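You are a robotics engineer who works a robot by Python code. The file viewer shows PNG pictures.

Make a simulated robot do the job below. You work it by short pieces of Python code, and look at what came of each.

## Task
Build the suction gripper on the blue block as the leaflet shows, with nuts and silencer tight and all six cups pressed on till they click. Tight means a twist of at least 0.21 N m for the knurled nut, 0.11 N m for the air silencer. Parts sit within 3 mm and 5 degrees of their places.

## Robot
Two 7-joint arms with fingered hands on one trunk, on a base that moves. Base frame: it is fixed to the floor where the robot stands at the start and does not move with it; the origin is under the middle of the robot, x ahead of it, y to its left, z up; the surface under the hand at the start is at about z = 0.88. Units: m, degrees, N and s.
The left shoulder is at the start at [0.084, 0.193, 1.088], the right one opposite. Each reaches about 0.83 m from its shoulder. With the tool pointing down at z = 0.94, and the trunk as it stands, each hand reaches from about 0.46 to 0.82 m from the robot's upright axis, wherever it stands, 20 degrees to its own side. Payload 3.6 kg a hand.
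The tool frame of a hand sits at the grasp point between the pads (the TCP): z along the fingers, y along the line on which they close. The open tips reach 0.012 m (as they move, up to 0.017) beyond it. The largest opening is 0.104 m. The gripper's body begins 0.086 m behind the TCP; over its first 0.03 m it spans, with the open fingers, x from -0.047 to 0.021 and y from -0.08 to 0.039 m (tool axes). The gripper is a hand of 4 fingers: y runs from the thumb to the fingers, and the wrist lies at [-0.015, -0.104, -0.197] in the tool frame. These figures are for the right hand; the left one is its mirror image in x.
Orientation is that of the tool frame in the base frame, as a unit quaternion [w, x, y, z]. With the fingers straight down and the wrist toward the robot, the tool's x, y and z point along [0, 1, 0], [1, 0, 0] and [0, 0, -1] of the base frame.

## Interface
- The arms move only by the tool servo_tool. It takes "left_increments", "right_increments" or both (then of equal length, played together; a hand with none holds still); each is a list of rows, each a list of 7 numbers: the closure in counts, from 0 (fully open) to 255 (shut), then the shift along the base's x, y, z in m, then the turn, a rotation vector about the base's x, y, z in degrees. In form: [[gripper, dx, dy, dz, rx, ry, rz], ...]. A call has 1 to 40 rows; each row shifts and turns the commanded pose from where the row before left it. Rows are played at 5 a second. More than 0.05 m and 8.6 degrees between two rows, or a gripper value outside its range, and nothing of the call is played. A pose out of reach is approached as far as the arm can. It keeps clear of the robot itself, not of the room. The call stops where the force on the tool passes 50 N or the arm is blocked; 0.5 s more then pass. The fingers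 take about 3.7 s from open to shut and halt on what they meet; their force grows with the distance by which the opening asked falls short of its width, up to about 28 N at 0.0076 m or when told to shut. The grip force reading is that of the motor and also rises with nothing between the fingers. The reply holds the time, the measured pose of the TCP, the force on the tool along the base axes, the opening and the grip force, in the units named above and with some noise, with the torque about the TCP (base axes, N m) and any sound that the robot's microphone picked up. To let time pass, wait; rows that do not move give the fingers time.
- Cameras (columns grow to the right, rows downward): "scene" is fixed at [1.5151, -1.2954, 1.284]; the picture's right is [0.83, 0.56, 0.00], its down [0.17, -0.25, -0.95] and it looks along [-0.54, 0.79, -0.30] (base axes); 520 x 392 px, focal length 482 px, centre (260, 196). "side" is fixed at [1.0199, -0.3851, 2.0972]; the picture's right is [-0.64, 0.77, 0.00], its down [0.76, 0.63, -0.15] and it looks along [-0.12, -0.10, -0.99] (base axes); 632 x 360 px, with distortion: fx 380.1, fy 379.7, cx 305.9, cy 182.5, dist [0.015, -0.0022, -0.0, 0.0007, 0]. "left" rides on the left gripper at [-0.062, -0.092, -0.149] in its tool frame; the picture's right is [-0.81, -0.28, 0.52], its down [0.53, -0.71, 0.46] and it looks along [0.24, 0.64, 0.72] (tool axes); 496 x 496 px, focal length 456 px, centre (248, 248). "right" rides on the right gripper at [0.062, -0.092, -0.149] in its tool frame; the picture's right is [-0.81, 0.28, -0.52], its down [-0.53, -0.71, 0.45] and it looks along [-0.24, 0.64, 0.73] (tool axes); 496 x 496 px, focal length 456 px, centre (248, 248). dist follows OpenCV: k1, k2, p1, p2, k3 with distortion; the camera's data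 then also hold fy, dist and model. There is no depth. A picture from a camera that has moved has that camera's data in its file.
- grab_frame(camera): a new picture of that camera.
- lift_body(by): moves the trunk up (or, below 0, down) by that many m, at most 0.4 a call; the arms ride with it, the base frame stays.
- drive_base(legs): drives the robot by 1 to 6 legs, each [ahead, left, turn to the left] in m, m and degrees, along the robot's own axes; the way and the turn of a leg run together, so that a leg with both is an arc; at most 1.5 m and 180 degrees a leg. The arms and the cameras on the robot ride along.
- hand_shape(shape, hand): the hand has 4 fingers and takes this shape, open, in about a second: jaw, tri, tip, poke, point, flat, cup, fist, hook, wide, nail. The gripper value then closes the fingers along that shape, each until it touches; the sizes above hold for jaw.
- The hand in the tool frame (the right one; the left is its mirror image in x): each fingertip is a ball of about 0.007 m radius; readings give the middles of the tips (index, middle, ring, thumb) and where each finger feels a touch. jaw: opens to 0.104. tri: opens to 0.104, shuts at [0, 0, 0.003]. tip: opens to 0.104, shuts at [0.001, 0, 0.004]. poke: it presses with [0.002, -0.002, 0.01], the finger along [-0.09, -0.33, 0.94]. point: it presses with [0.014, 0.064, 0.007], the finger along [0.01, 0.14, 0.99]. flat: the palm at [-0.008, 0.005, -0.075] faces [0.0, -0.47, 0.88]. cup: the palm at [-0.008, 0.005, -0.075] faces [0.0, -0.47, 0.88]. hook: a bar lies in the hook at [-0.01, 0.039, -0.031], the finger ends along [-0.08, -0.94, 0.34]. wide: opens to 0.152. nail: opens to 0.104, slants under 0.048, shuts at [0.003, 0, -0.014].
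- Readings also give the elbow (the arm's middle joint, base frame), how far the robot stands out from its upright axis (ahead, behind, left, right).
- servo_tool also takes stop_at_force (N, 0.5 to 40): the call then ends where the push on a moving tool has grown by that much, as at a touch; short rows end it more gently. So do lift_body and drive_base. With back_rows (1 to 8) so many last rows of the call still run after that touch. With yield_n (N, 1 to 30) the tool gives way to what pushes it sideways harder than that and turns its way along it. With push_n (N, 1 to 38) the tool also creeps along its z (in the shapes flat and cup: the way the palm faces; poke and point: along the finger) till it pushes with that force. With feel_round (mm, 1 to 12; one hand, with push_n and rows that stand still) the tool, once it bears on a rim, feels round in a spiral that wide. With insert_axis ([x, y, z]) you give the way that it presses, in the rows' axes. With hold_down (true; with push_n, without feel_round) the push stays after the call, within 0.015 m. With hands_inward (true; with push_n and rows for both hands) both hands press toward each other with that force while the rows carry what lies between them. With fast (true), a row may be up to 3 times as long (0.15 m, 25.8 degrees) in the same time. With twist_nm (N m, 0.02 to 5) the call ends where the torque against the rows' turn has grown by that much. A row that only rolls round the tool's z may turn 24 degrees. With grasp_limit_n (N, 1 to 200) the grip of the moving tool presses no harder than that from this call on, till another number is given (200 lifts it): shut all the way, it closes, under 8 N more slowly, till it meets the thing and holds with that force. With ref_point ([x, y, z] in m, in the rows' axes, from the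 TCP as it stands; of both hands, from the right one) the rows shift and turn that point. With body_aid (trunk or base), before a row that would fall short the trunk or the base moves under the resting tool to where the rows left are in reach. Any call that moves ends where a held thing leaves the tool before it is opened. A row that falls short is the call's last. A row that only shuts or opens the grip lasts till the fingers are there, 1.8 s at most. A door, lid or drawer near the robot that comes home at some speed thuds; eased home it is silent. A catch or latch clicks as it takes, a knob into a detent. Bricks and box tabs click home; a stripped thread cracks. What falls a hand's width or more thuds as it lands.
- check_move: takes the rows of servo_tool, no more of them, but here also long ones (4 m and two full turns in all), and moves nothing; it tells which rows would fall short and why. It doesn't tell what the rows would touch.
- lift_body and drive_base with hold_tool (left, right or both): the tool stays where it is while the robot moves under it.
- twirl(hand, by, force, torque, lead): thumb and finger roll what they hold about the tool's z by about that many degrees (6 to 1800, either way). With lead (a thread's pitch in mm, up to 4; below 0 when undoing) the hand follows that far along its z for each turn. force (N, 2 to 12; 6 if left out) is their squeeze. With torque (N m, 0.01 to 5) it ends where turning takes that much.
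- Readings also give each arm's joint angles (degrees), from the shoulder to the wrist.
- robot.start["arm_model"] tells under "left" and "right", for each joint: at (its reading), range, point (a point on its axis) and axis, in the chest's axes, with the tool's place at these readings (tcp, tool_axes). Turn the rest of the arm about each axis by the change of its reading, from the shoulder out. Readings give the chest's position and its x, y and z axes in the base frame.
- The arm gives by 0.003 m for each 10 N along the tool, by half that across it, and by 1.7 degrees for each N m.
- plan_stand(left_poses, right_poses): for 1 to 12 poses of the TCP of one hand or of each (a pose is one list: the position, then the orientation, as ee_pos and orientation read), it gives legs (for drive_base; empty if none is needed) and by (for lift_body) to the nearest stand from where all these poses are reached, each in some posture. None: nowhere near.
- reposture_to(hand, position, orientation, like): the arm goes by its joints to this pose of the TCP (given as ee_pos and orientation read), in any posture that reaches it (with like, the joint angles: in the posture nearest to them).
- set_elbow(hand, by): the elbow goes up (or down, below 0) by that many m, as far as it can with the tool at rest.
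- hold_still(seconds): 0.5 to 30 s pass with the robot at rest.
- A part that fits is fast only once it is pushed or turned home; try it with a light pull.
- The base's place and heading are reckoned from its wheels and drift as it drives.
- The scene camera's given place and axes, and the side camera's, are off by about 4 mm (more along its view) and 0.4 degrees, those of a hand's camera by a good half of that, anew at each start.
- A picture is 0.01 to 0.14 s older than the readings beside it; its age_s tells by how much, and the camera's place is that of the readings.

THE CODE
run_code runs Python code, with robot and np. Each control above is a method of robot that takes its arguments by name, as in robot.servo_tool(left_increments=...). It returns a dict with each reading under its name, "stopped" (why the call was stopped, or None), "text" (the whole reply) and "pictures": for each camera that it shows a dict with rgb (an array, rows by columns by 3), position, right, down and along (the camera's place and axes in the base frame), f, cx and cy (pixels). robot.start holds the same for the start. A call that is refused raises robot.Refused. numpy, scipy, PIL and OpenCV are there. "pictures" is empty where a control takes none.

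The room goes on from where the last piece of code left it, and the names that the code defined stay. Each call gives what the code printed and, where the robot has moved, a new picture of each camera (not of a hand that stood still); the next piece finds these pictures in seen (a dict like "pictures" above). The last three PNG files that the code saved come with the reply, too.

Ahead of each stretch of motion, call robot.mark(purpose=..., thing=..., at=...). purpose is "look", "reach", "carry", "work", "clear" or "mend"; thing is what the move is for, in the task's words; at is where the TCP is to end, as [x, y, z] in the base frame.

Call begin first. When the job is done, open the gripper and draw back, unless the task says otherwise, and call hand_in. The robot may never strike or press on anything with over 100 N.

Request:
begin()

```text
The code runs in /workdir/runs/start0.
t: 0.0
left_ee_pos: [0.5751, 0.0562, 0.9147]
left_orientation: [0.0, 0.708, 0.706, -0.001]
left_force: [-0.1, 0.5, 0.1]
left_wrist_torque: [0.01, 0.01, 0.0]
left_width: 0.1037
left_grasp_force: 0.1
left_shape: jaw
left_fingertips: [[-0.0061, 0.0584, 0.0036], [0.011, 0.0593, 0.0043], [0.0277, 0.0601, -0.0003], [-0.0001, -0.0585, 0.0024]]
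left_joint angles: [77.3, -3.9, -19.3, 106.4, -1.5, -114.3, 19.0]
left_elbow: [0.3184, 0.1643, 0.8819]
right_ee_pos: [0.5346, -0.2131, 1.1138]
right_orientation: [0.001, 0.707, 0.707, 0.001]
right_force: [0.1, 0.6, 0.3]
right_wrist_torque: [0.0, 0.0, 0.01]
right_width: 0.1036
right_grasp_force: 0.1
right_shape: jaw
right_fingertips: [[0.0061, 0.0585, 0.0032], [-0.0115, 0.0591, 0.0042], [-0.0278, 0.0586, 0.0], [-0.0004, -0.0596, 0.0017]]
right_joint angles: [123.6, 45.8, -45.2, 104.2, -111.4, 110.7, -135.5]
right_elbow: [0.3151, -0.4033, 1.109]
trunk travel left (down, up): [-0.318, 0.218]
robot x, y, heading: [-0.0039, 0.0028, -0.2]
stands out: [0.651, 0.281, 0.26, 0.481]
chest position: [0.0664, 0.0002, 1.0997]
chest axes: [[0.8355, 0.0, -0.5495], [0.0, 1.0, 0.0], [0.5495, 0.0, 0.8355]]
at 0 s; pictures: scene, right, left, side
```

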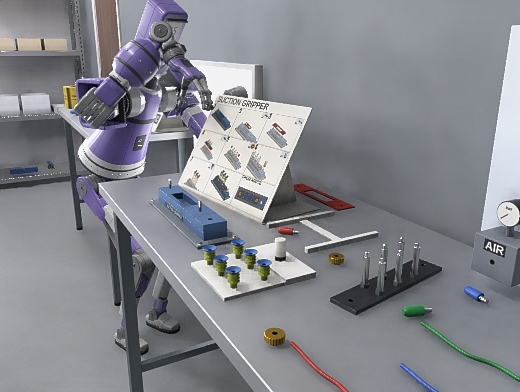

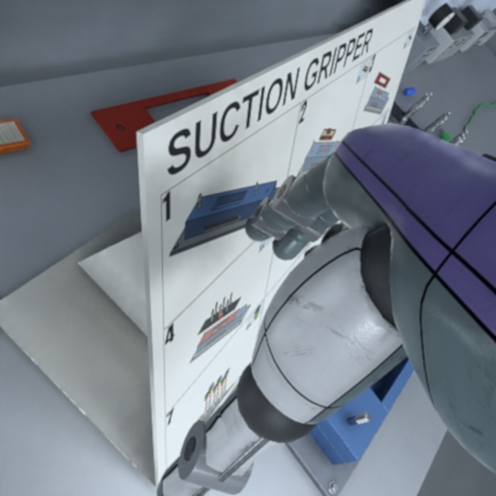

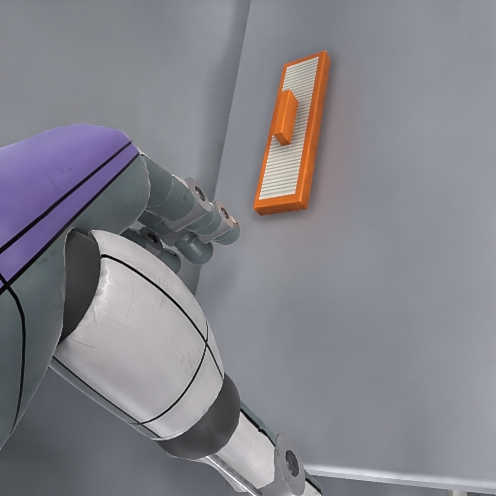

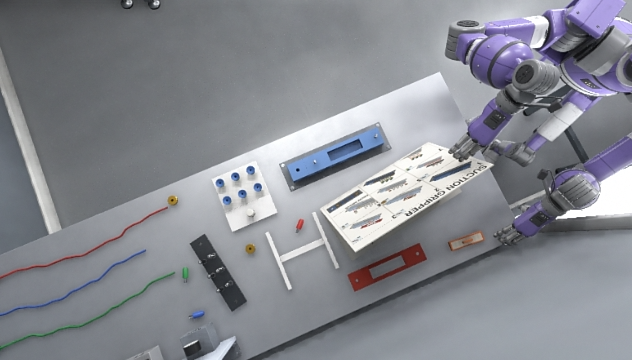

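```python
import cv2, json
from PIL import Image
S=robot.start
print(S.keys())
for k,v in S['pictures'].items():
    print(k,{kk:(vv if kk!='rgb' else vv.shape) for kk,vv in v.items()})
def crop(p,box,scale,name,interp=cv2.INTER_CUBIC):
    im=p['rgb'] if isinstance(p,dict) else p
    x0,y0,x1,y1=box
    c=cv2.resize(np.ascontiguousarray(im[y0:y1,x0:x1]),None,fx=scale,fy=scale,interpolation=interp)
    Image.fromarray(c.astype(np.uint8)).save(name)
crop(S['pictures']['scene'],(140,85,340,255),6,'a.png')
crop(S['pictures']['side'],(260,110,520,310),5,'b.png')
crop(S['pictures']['right'],(100,0,496,496),2.5,'c.png')
print(json.dumps(S['arm_model'])[:3000])
```

```text
dict_keys(['stopped', 'text', 't', 'left_ee_pos', 'left_orientation', 'left_force', 'left_wrist_torque', 'left_width', 'left_grasp_force', 'left_shape', 'left_fingertips', 'left_joint angles', 'left_elbow', 'right_ee_pos', 'right_orientation', 'right_force', 'right_wrist_torque', 'right_width', 'right_grasp_force', 'right_shape', 'right_fingertips', 'right_joint angles', 'right_elbow', 'trunk travel left (down, up)', 'robot x, y, heading', 'stands out', 'chest position', 'chest axes', 'pictures', 'arm_model'])
scene {'position': array([ 1.5151, -1.2954,  1.284 ]), 'right': array([0.8263, 0.5632, 0.    ]), 'down': array([ 0.1716, -0.2518, -0.9524]), 'along': array([-0.5364,  0.787 , -0.3048]), 'f': 481.9, 'cx': 260.0, 'cy': 196.0, 'age_s': 0.028, 'rgb': (392, 520, 3)}
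right {'position': array([ 0.4444, -0.1538,  1.2637]), 'right': array([ 0.275 , -0.8104,  0.5174]), 'down': array([-0.7119, -0.5333, -0.457 ]), 'along': array([ 0.6462, -0.2426, -0.7235]), 'f': 455.9, 'cx': 248.0, 'cy': 248.0, 'age_s': 0.042, 'rgb': (496, 496, 3)}
left {'position': array([ 0.4829, -0.0056,  1.0645]), 'right': array([-0.276 , -0.8096, -0.5181]), 'down': array([-0.7123,  0.5342, -0.4553]), 'along': array([ 0.6454,  0.2434, -0.7241]), 'f': 455.9, 'cx': 248.0, 'cy': 248.0, 'age_s': 0.035, 'rgb': (496, 496, 3)}
side {'position': array([ 1.0199, -0.3851,  2.0972]), 'right': array([-0.6404,  0.768 ,  0.    ]), 'down': array([ 0.7592,  0.633 , -0.1514]), 'along': array([-0.1163, -0.097 , -0.9885]), 'f': 380.1, 'cx': 305.9, 'cy': 182.5, 'fy': 379.7, 'dist': array([ 0.015 , -0.0022, -0.    ,  0.0007,  0.    ]), 'model': 'radial', 'age_s': 0.029, 'rgb': (360, 632, 3)}
{"left": {"at": [77.3, -3.88, -19.3, 106.44, -1.47, -114.3, 19.03], "range": [[-66.0, 170.0], [-23.0, 147.0], [-147.0, 147.0], [2.0, 144.0], [-164.0, 164.0], [-115.0, 115.0], [-172.0, 172.0]], "point": [[0.02, 0.1246, 0.0], [0.02, 0.1926, 0.0], [0.1111, 0.1863, -0.0205], [0.3291, 0.1619, -0.0414], [0.3488, 0.1299, 0.0476], [0.3297, 0.0717, 0.2336], [0.3815, 0.0717, 0.2151]], "axis": [[0.0, -1.0, 0.0], [0.2198, 0.0, 0.9755], [-0.9733, 0.0677, 0.2193], [-0.135, -0.9416, -0.3084], [0.0975, 0.2971, -0.9498], [-0.1097, -0.9454, -0.307], [-0.9417, 0.0, 0.3366]], "slides": [false, false, false, false, false, false, false], "tcp": [0.5254, 0.0567, 0.1262], "tool_axes": [[0.0, 1.0, 0.0], [0.8355, 0.0, 0.5495], [0.5495, 0.0, -0.8355]]}, "right": {"at": [123.58, 45.79, -45.25, 104.24, -111.4, 110.71, -135.46], "range": [[-66.0, 170.0], [-23.0, 147.0], [-147.0, 147.0], [2.0, 144.0], [-164.0, 164.0], [-115.0, 115.0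], [-172.0, 172.0]], "point": [[0.02, -0.1246, 0.0], [0.02, -0.1926, 0.0], [0.0744, -0.2597, 0.0361], [0.2023, -0.4018, 0.1456], [0.2089, -0.358, 0.2316], [0.1875, -0.2295, 0.3778], [0.2393, -0.2295, 0.3593]], "axis": [[0.0, -1.0, 0.0], [0.5531, 0.0, -0.8331], [0.5809, -0.7168, 0.3857], [-0.8132, -0.4909, 0.3125], [-0.1093, 0.6563, 0.7466], [-0.2355, 0.7126, -0.6609], [0.942, -0.0001, -0.3357]], "slides": [false, false, false, false, false, false, false], "tcp": [0.3832, -0.2145, 0.2705], "tool_axes": [[0.0, 1.0, -0.0003], [0.835, 0.0002, 0.5502], [0.5502, -0.0003, -0.835]]}}
at 0 s; pictures: a.png, b.png, c.png
```

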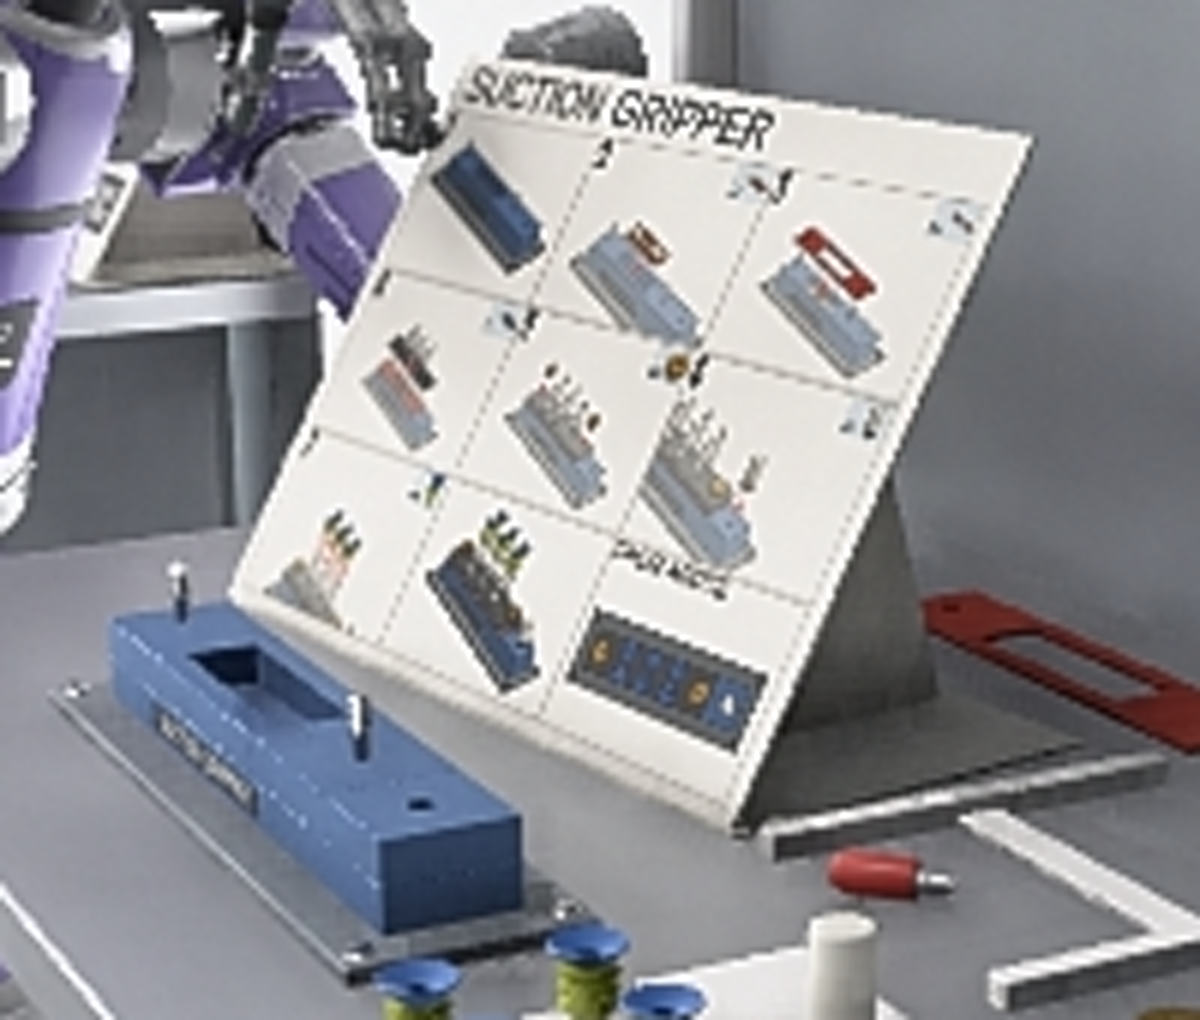

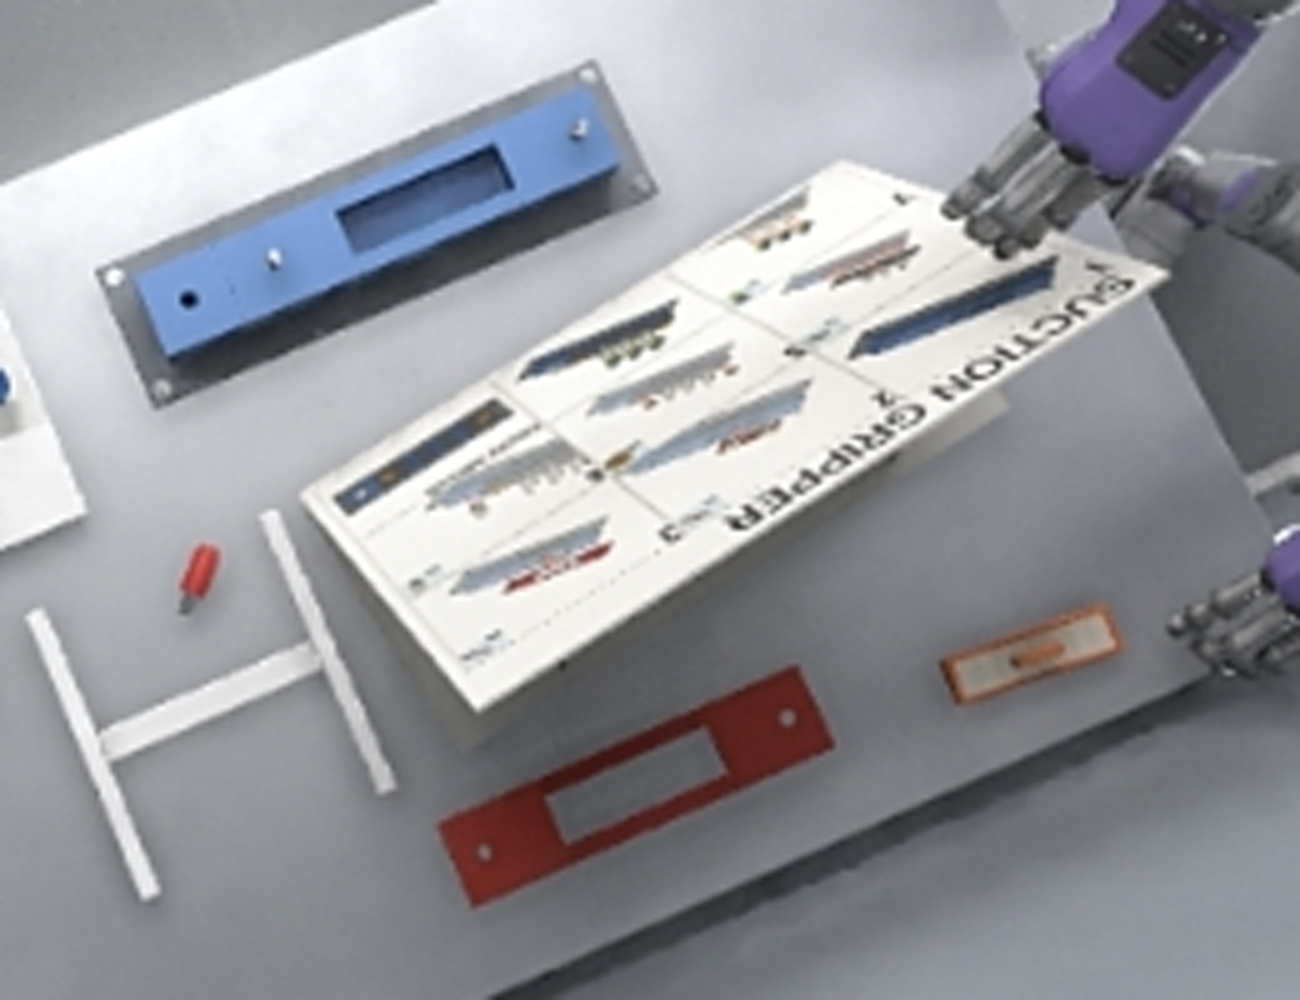

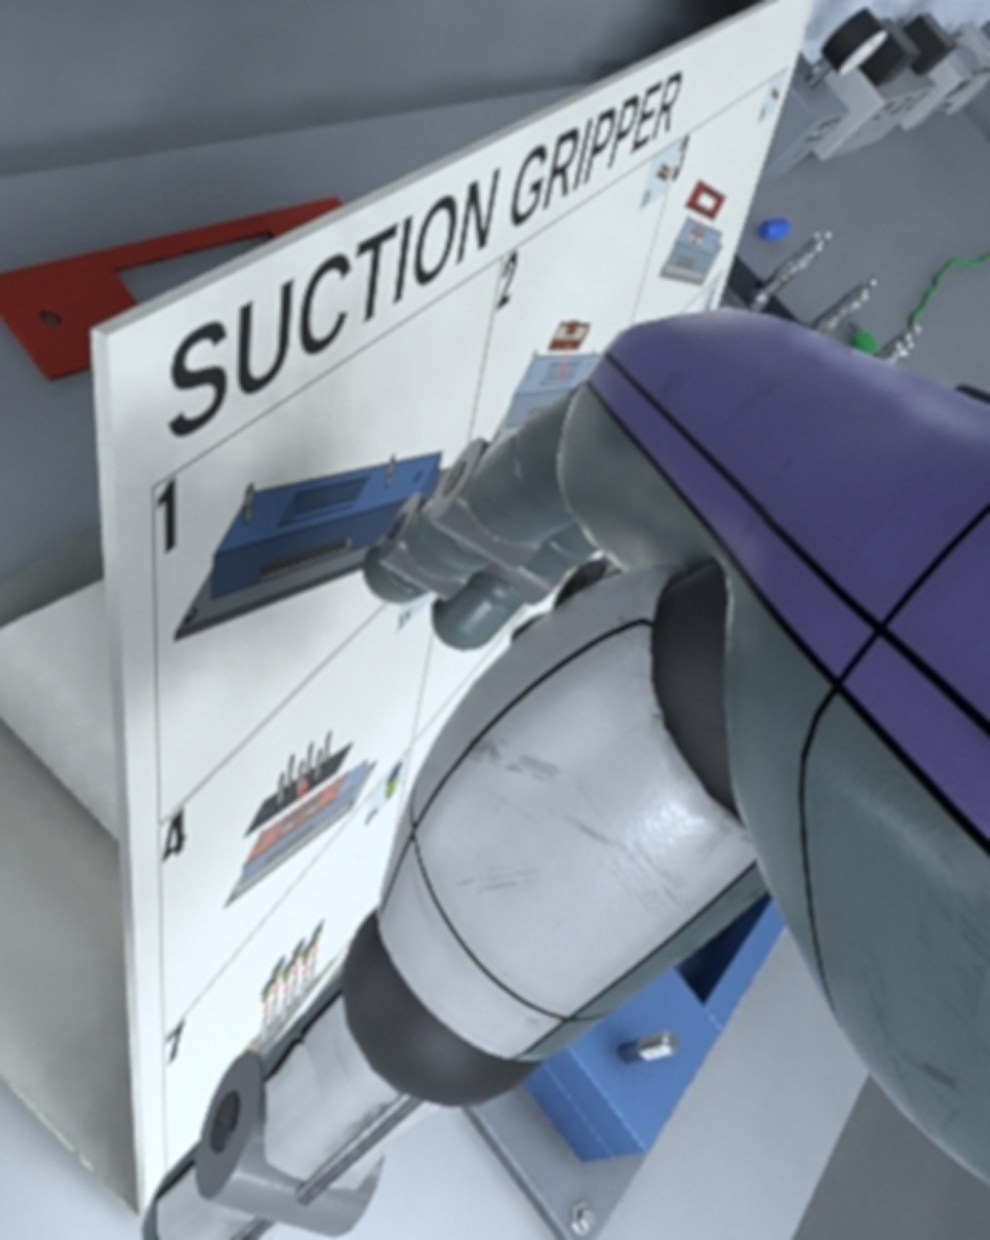

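```python
from scipy.spatial.transform import Rotation as Rot
np.set_printoptions(precision=4,suppress=True,linewidth=160)
def camR(c): return np.array([c['right'],c['down'],c['along']],float)
def proj(c,P):
    P=np.atleast_2d(np.array(P,float))
    q=(P-np.array(c['position']))@camR(c).T
    x=q[:,0]/q[:,2]; y=q[:,1]/q[:,2]
    if 'dist' in c:
        k1,k2,p1,p2,k3=c['dist']; r2=x*x+y*y
        s=1+k1*r2+k2*r2**2+k3*r2**3
        x,y=x*s+2*p1*x*y+p2*(r2+2*x*x), y*s+p1*(r2+2*y*y)+2*p2*x*y
    return np.stack([c['f']*x+c['cx'],c.get('fy',c['f'])*y+c['cy']],1)
def ray(c,uv):
    u,v=uv
    x=(u-c['cx'])/c['f']; y=(v-c['cy'])/c.get('fy',c['f'])
    if 'dist' in c:
        k1,k2,p1,p2,k3=c['dist']; x0,y0=x,y
        for _ in range(8):
            r2=x*x+y*y; s=1+k1*r2+k2*r2**2+k3*r2**3
            x,y=(x0-(2*p1*x*y+p2*(r2+2*x*x)))/s,(y0-(p1*(r2+2*y*y)+2*p2*x*y))/s
    d=camR(c).T@np.array([x,y,1.]); return np.array(c['position'],float),d/np.linalg.norm(d)
def onz(c,uv,z):
    o,d=ray(c,uv); return o+d*(z-o[2])/d[2]
def tri(obs):
    A=np.zeros((3,3));b=np.zeros(3);rs=[]
    for c,uv in obs:
        o,d=ray(c,uv);M=np.eye(3)-np.outer(d,d);A+=M;b+=M@o;rs.append((o,M))
    p=np.linalg.solve(A,b)
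    return p,[float(np.linalg.norm(M@(p-o))) for o,M in rs]
def avg(cam,n=8):
    ims=[]
    for i in range(n):
        r=robot.grab_frame(camera=cam); p=r['pictures'][cam]; ims.append(p['rgb'].astype(np.float32))
    p=dict(p); p['rgb']=np.clip(np.mean(ims,0)+.5,0,255).astype(np.uint8); return p
def ortho(c,x0,x1,y0,y1,z,res,name=None,grid=0.05):
    # picture right = +x, up = +y
    xs=np.arange(x0,x1,res); ys=np.arange(y1,y0,-res)
    X,Y=np.meshgrid(xs,ys); P=np.stack([X.ravel(),Y.ravel(),np.full(X.size,z)],1)
    uv=proj(c,P).astype(np.float32)
    im=cv2.remap(c['rgb'],uv[:,0].reshape(X.shape),uv[:,1].reshape(X.shape),cv2.INTER_CUBIC)
    im=np.ascontiguousarray(im)
    if grid:
        ov=im.copy()
        for gx in np.arange(np.ceil(x0/grid)*grid,x1,grid):
            u=int(round((gx-x0)/res)); cv2.line(ov,(u,0),(u,im.shape[0]),(255,255,0),1); cv2.putText(im,'%.2f'%gx,(u+2,12),0,0.4,(255,0,0),1); cv2.putText(ov,'%.2f'%gx,(u+2,12),0,0.4,(255,0,0),1)
        for gy in np.arange(np.ceil(y0/grid)*grid,y1,grid):
            v=int(round((y1-gy)/res)); cv2.line(ov,(0,v),(im.shape[1],v),(255,255,0),1); cv2.putText(im,'%.2f'%gy,(2,v-2),0,0.4,(255,0,0),1); cv2.putText(ov,'%.2f'%gy,(2,v-2),0,0.4,(255,0,0),1)
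        im=cv2.addWeighted(im,.75,ov,.25,0)
    if name: Image.fromarray(im).save(name)
    return im
sc0=avg('scene'); sd0=avg('side'); r0=avg('right',4); l0=avg('left',4)
ortho(sd0,-0.2,1.8,-1.5,0.4,0.88,0.0015,'a.png',0.1)
crop(sc0,(180,215,460,360),5,'b.png')
crop(sd0,(150,140,350,330),6,'c.png')
```

```text
at 0 s; pictures: a.png, b.png, c.png
```

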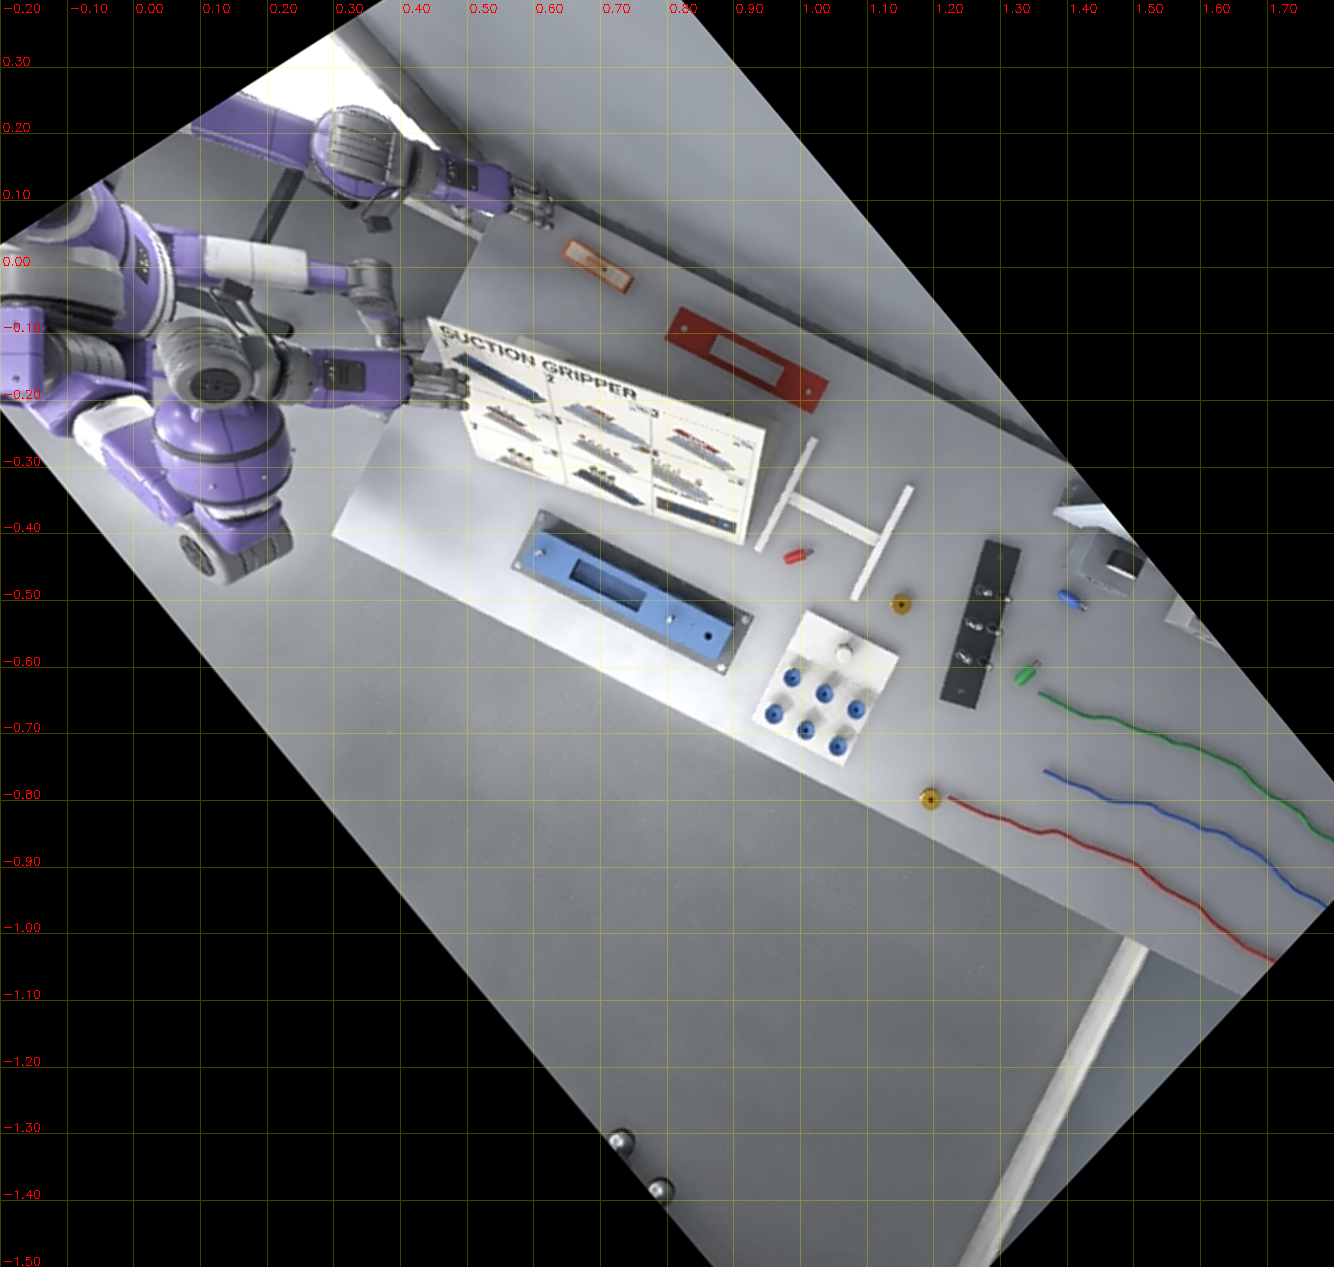

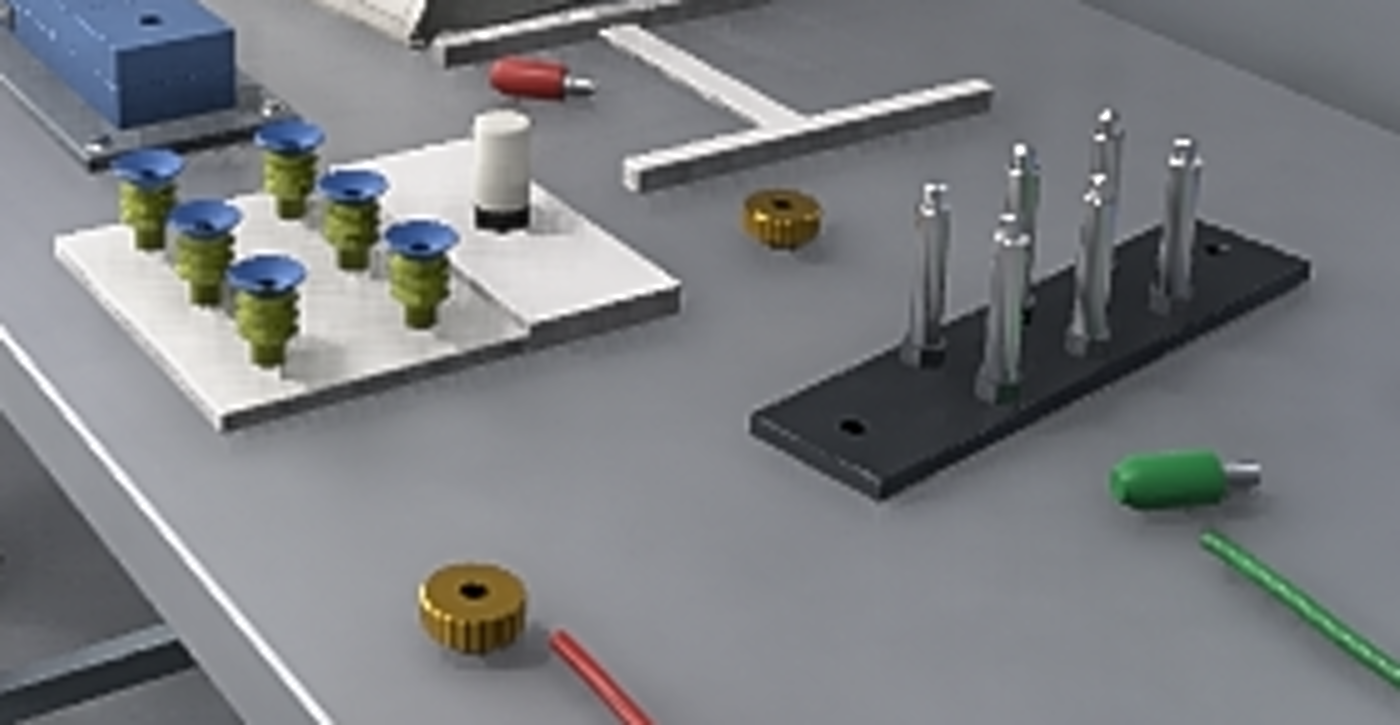

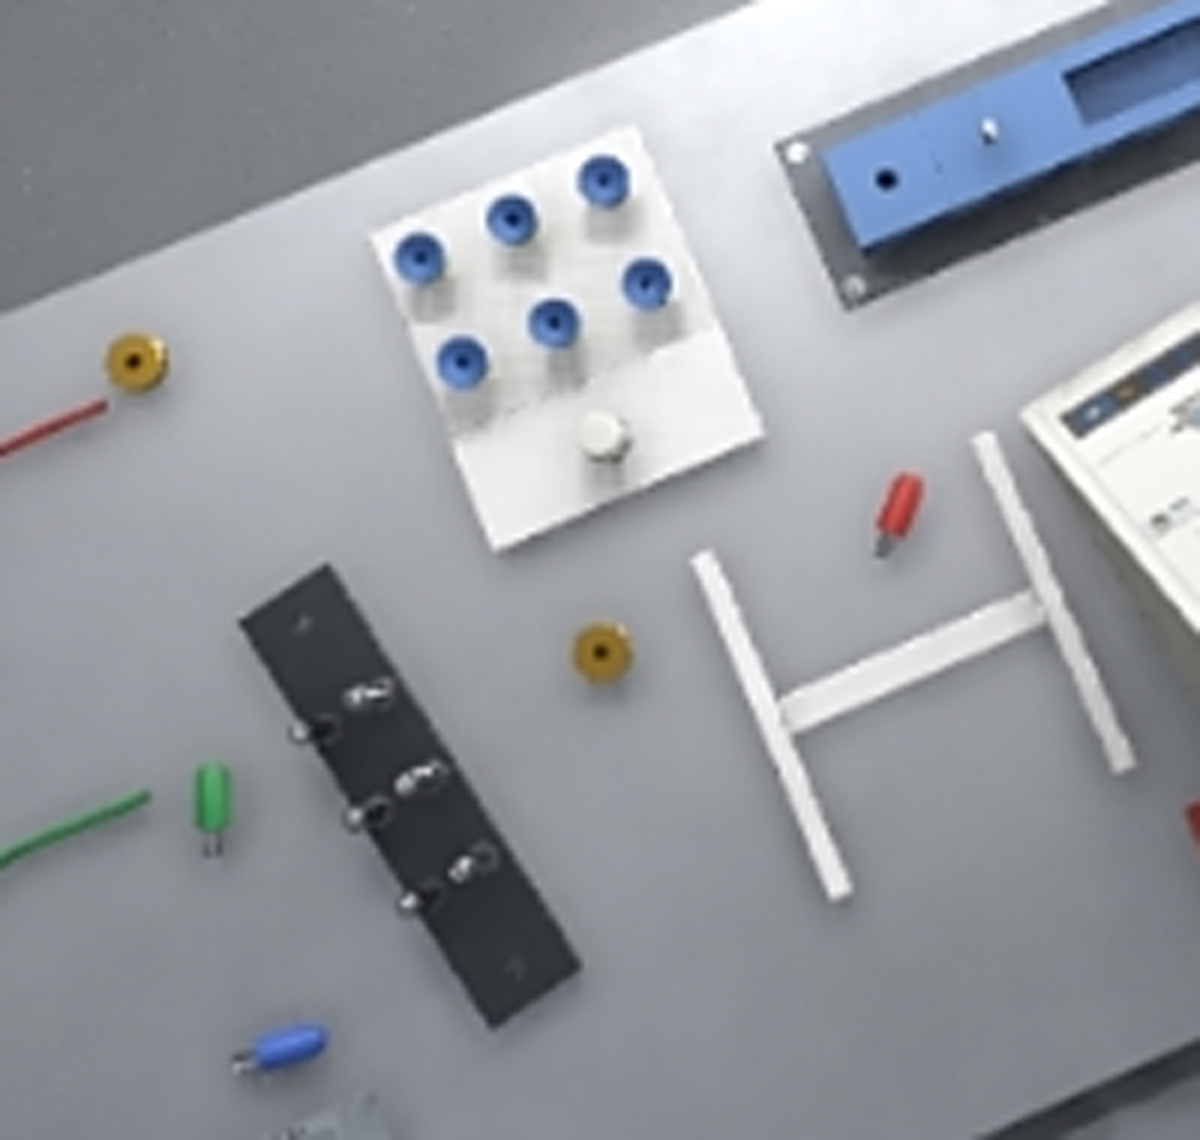

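```python
def zoom(p,box,scale,name=None,pts=None,step=10):
    im=p['rgb'] if isinstance(p,dict) else p
    x0,y0,x1,y1=[int(v) for v in box]
    x0=max(x0,0);y0=max(y0,0);x1=min(x1,im.shape[1]);y1=min(y1,im.shape[0])
    c=cv2.resize(np.ascontiguousarray(im[y0:y1,x0:x1]),None,fx=scale,fy=scale,interpolation=cv2.INTER_CUBIC)
    f=lambda u,v:(int(round((u-x0+.5)*scale-.5)),int(round((v-y0+.5)*scale-.5)))
    for u in range((x0//step+1)*step,x1,step):
        a=f(u,y0)[0]; cv2.line(c,(a,0),(a,8),(255,0,0),1); cv2.putText(c,str(u),(a-12,20),0,0.4,(255,0,0),1)
    for v in range((y0//step+1)*step,y1,step):
        a=f(x0,v)[1]; cv2.line(c,(0,a),(8,a),(255,0,0),1); cv2.putText(c,str(v),(10,a+4),0,0.4,(255,0,0),1)
    if pts is not None:
        for u,v in pts:
            if abs(u)<5000 and abs(v)<5000: cv2.drawMarker(c,f(u,v),(255,0,255),cv2.MARKER_CROSS,9,1)
    if name: Image.fromarray(c).save(name)
    return c
def unz(box,scale,X,Y): return (box[0]+(X+.5)/scale-.5, box[1]+(Y+.5)/scale-.5)
A=lambda X,Y:unz((140,85),6,X,Y); B=lambda X,Y:unz((260,110),5,X,Y); A2=lambda X,Y:unz((180,215),5,X,Y); B2=lambda X,Y:unz((150,140),6,X,Y)
pairs={'hole':(A(420,804),B(188,299)),'stud1top':(A(178,567),B(579,127)),'stud2top':(A(357,698),B(273,256)),
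'leafTL':(A(470,58),B(1170,268)),'leafTR':(A(1032,135),B(480,710)),'leafBR':(A(737,825),B(302,497)),'leafBL':(A(230,595),B(838,160)),
'nutA':(A2(473,591),B2(134,361)),'nutB':(A2(782,204),B2(601,652)),'sil':(A2(502,120),B2(602,434)),
'cup1':(A2(148,163),B2(603,181)),'cup2':(A2(205,214),B2(512,219)),'cup3':(A2(267,270),B2(420,257)),'cup4':(A2(290,134),B2(646,283)),'cup5':(A2(353,183),B2(554,322)),'cup6':(A2(421,234),B2(462,361)),
'trayc':(A2(222,414),B2(369,236)),'trayc2':(A2(56,238),B2(633,124)),'trayc3':(A2(681,284),B2(498,551)),
'pl1':(A2(751,415),B2(328,565)),'pl2':(A2(882,481),B2(238,621)),'pl3':(A2(1310,260),B2(493,1028)),'plh1':(A2(852,427),B2(303,623)),'plh2':(A2(1216,248),B2(515,969)),
'st1':(A2(935,186),B2(352,697)),'st2':(A2(1010,217),B2(296,733)),'st6':(A2(1183,141),B2(405,903)),
'gh':(A(950,604),B(788,718)),'H':(A2(632,165),B2(702,553))}
T={}
for k,(a,b) in pairs.items():
    p,e=tri([(sc0,a),(sd0,b)]); T[k]=p; print(k,p,np.round(e[0],4))
zoom(l0,(230,30,350,230),6,'a.png')
zoom(sd0,(340,220,500,300),8,'b.png')
zoom(sc0,(280,170,370,220),12,'c.png')
```

```text
hole [ 0.869  -0.5469  0.9186] 0.0028
stud1top [ 0.6313 -0.426   0.942 ] 0.0029
stud2top [ 0.8174 -0.5206  0.9422] 0.0027
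leafTL [ 0.5636 -0.1375  1.133 ] 0.006
leafTR [ 0.9633 -0.272   1.1361] 0.0023
leafBR [ 0.9165 -0.413   0.8784] 0.0034
leafBL [ 0.5193 -0.2826  0.8766] 0.0046
nutA [ 1.1959 -0.7948  0.89  ] 0.0021
nutB [ 1.1524 -0.5044  0.8881] 0.0021
sil [ 1.0652 -0.5723  0.9266] 0.0026
cup1 [ 0.9644 -0.6611  0.9162] 0.0023
cup2 [ 1.0104 -0.6844  0.9163] 0.0024
cup3 [ 1.0563 -0.708   0.9165] 0.0023
cup4 [ 0.9912 -0.6082  0.9158] 0.0025
cup5 [ 1.0376 -0.6316  0.9155] 0.0026
cup6 [ 1.0835 -0.6548  0.9162] 0.0026
trayc [ 1.0662 -0.7462  0.8824] 0.0022
trayc2 [ 0.9291 -0.6767  0.8821] 0.0031
trayc3 [ 1.1484 -0.5808  0.8843] 0.0025
pl1 [ 1.2106 -0.646   0.8809] 0.0013
pl2 [ 1.2631 -0.6621  0.8821] 0.0022
pl3 [ 1.3318 -0.423   0.8804] 0.0021
plh1 [ 1.2416 -0.6355  0.8815] 0.0016
plh2 [ 1.3012 -0.434   0.8816] 0.0008
st1 [ 1.2418 -0.5789  0.9463] 0.0022
st2 [ 1.2721 -0.5886  0.9466] 0.0019
st6 [ 1.2989 -0.4929  0.9459] 0.0023
gh [ 0.8272 -0.0893  0.875 ] 0.0027
H [ 1.0808 -0.4972  0.8843] 0.0031
at 0 s; pictures: a.png, b.png, c.png
```

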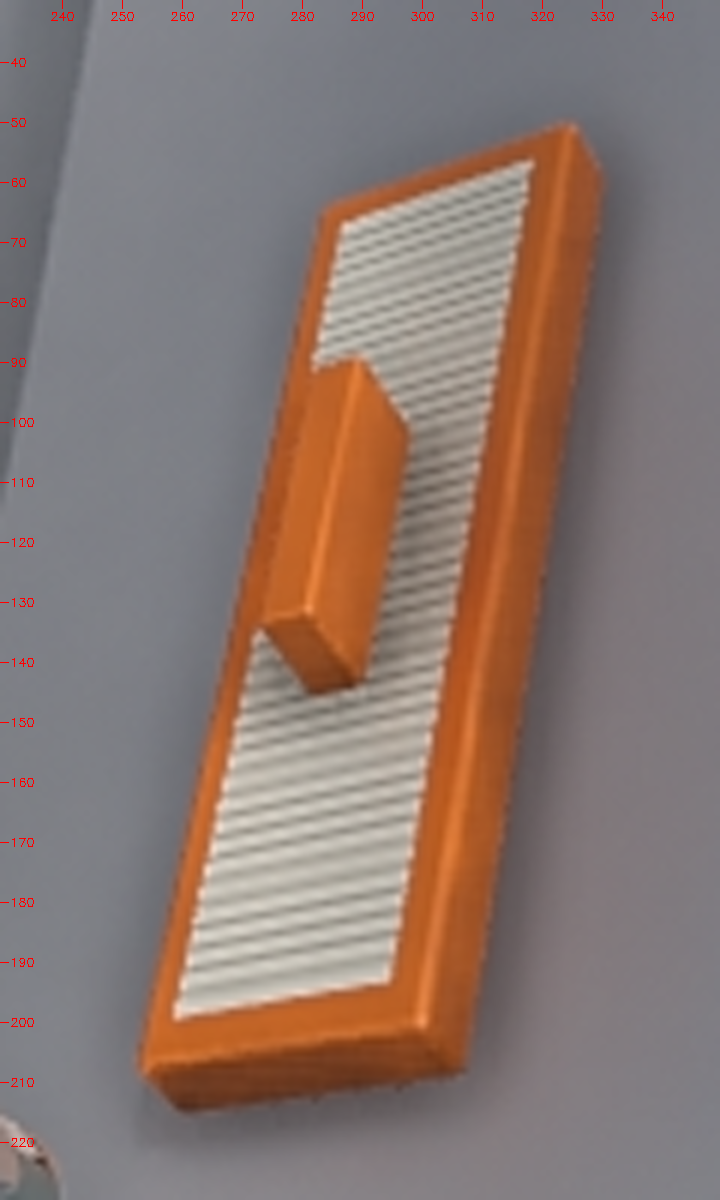

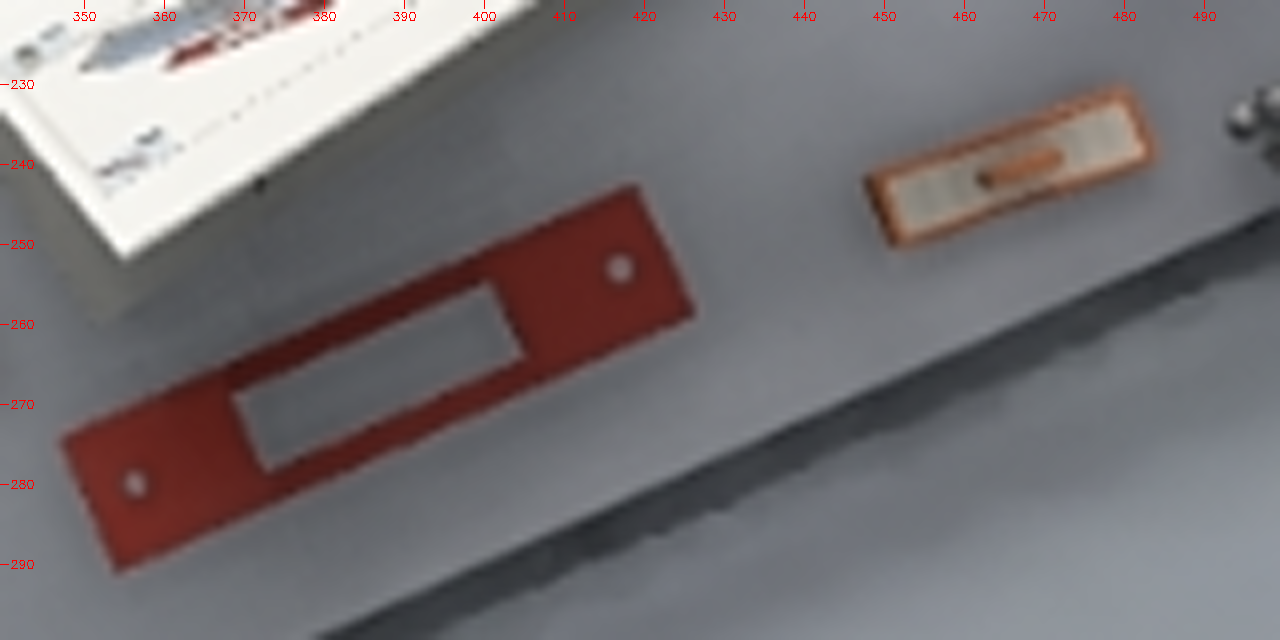

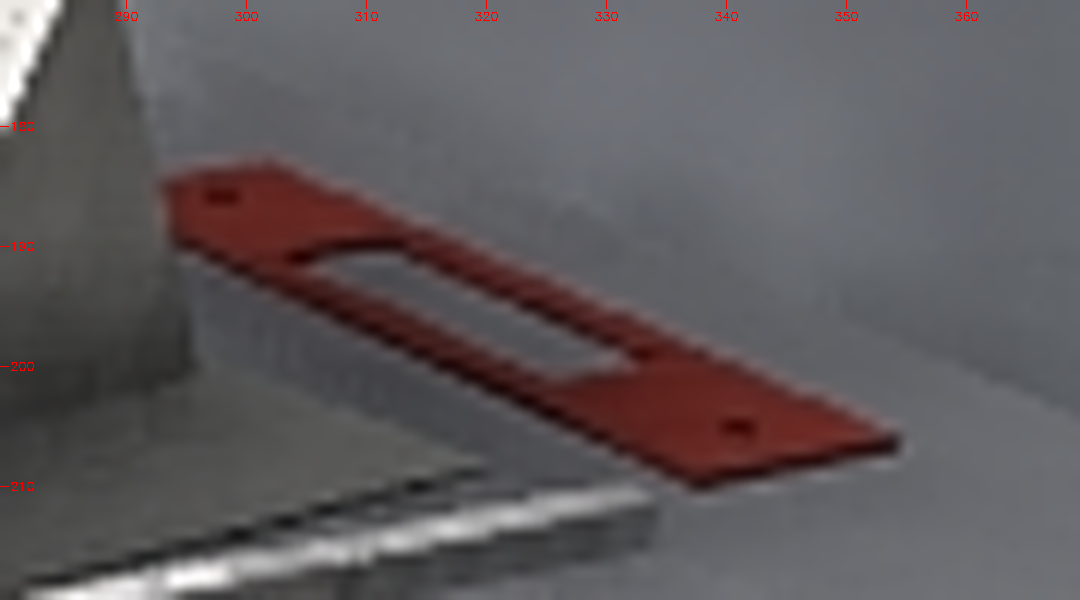

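```python
zoom(sc0,(30,0,290,200),5,'a.png',step=20)
zoom(sc0,(60,200,280,392),5,'b.png',step=20)
zoom(sd0,(430,0,632,280),4,'c.png',step=20)
```

```text
at 0 s; pictures: a.png, b.png, c.png
```

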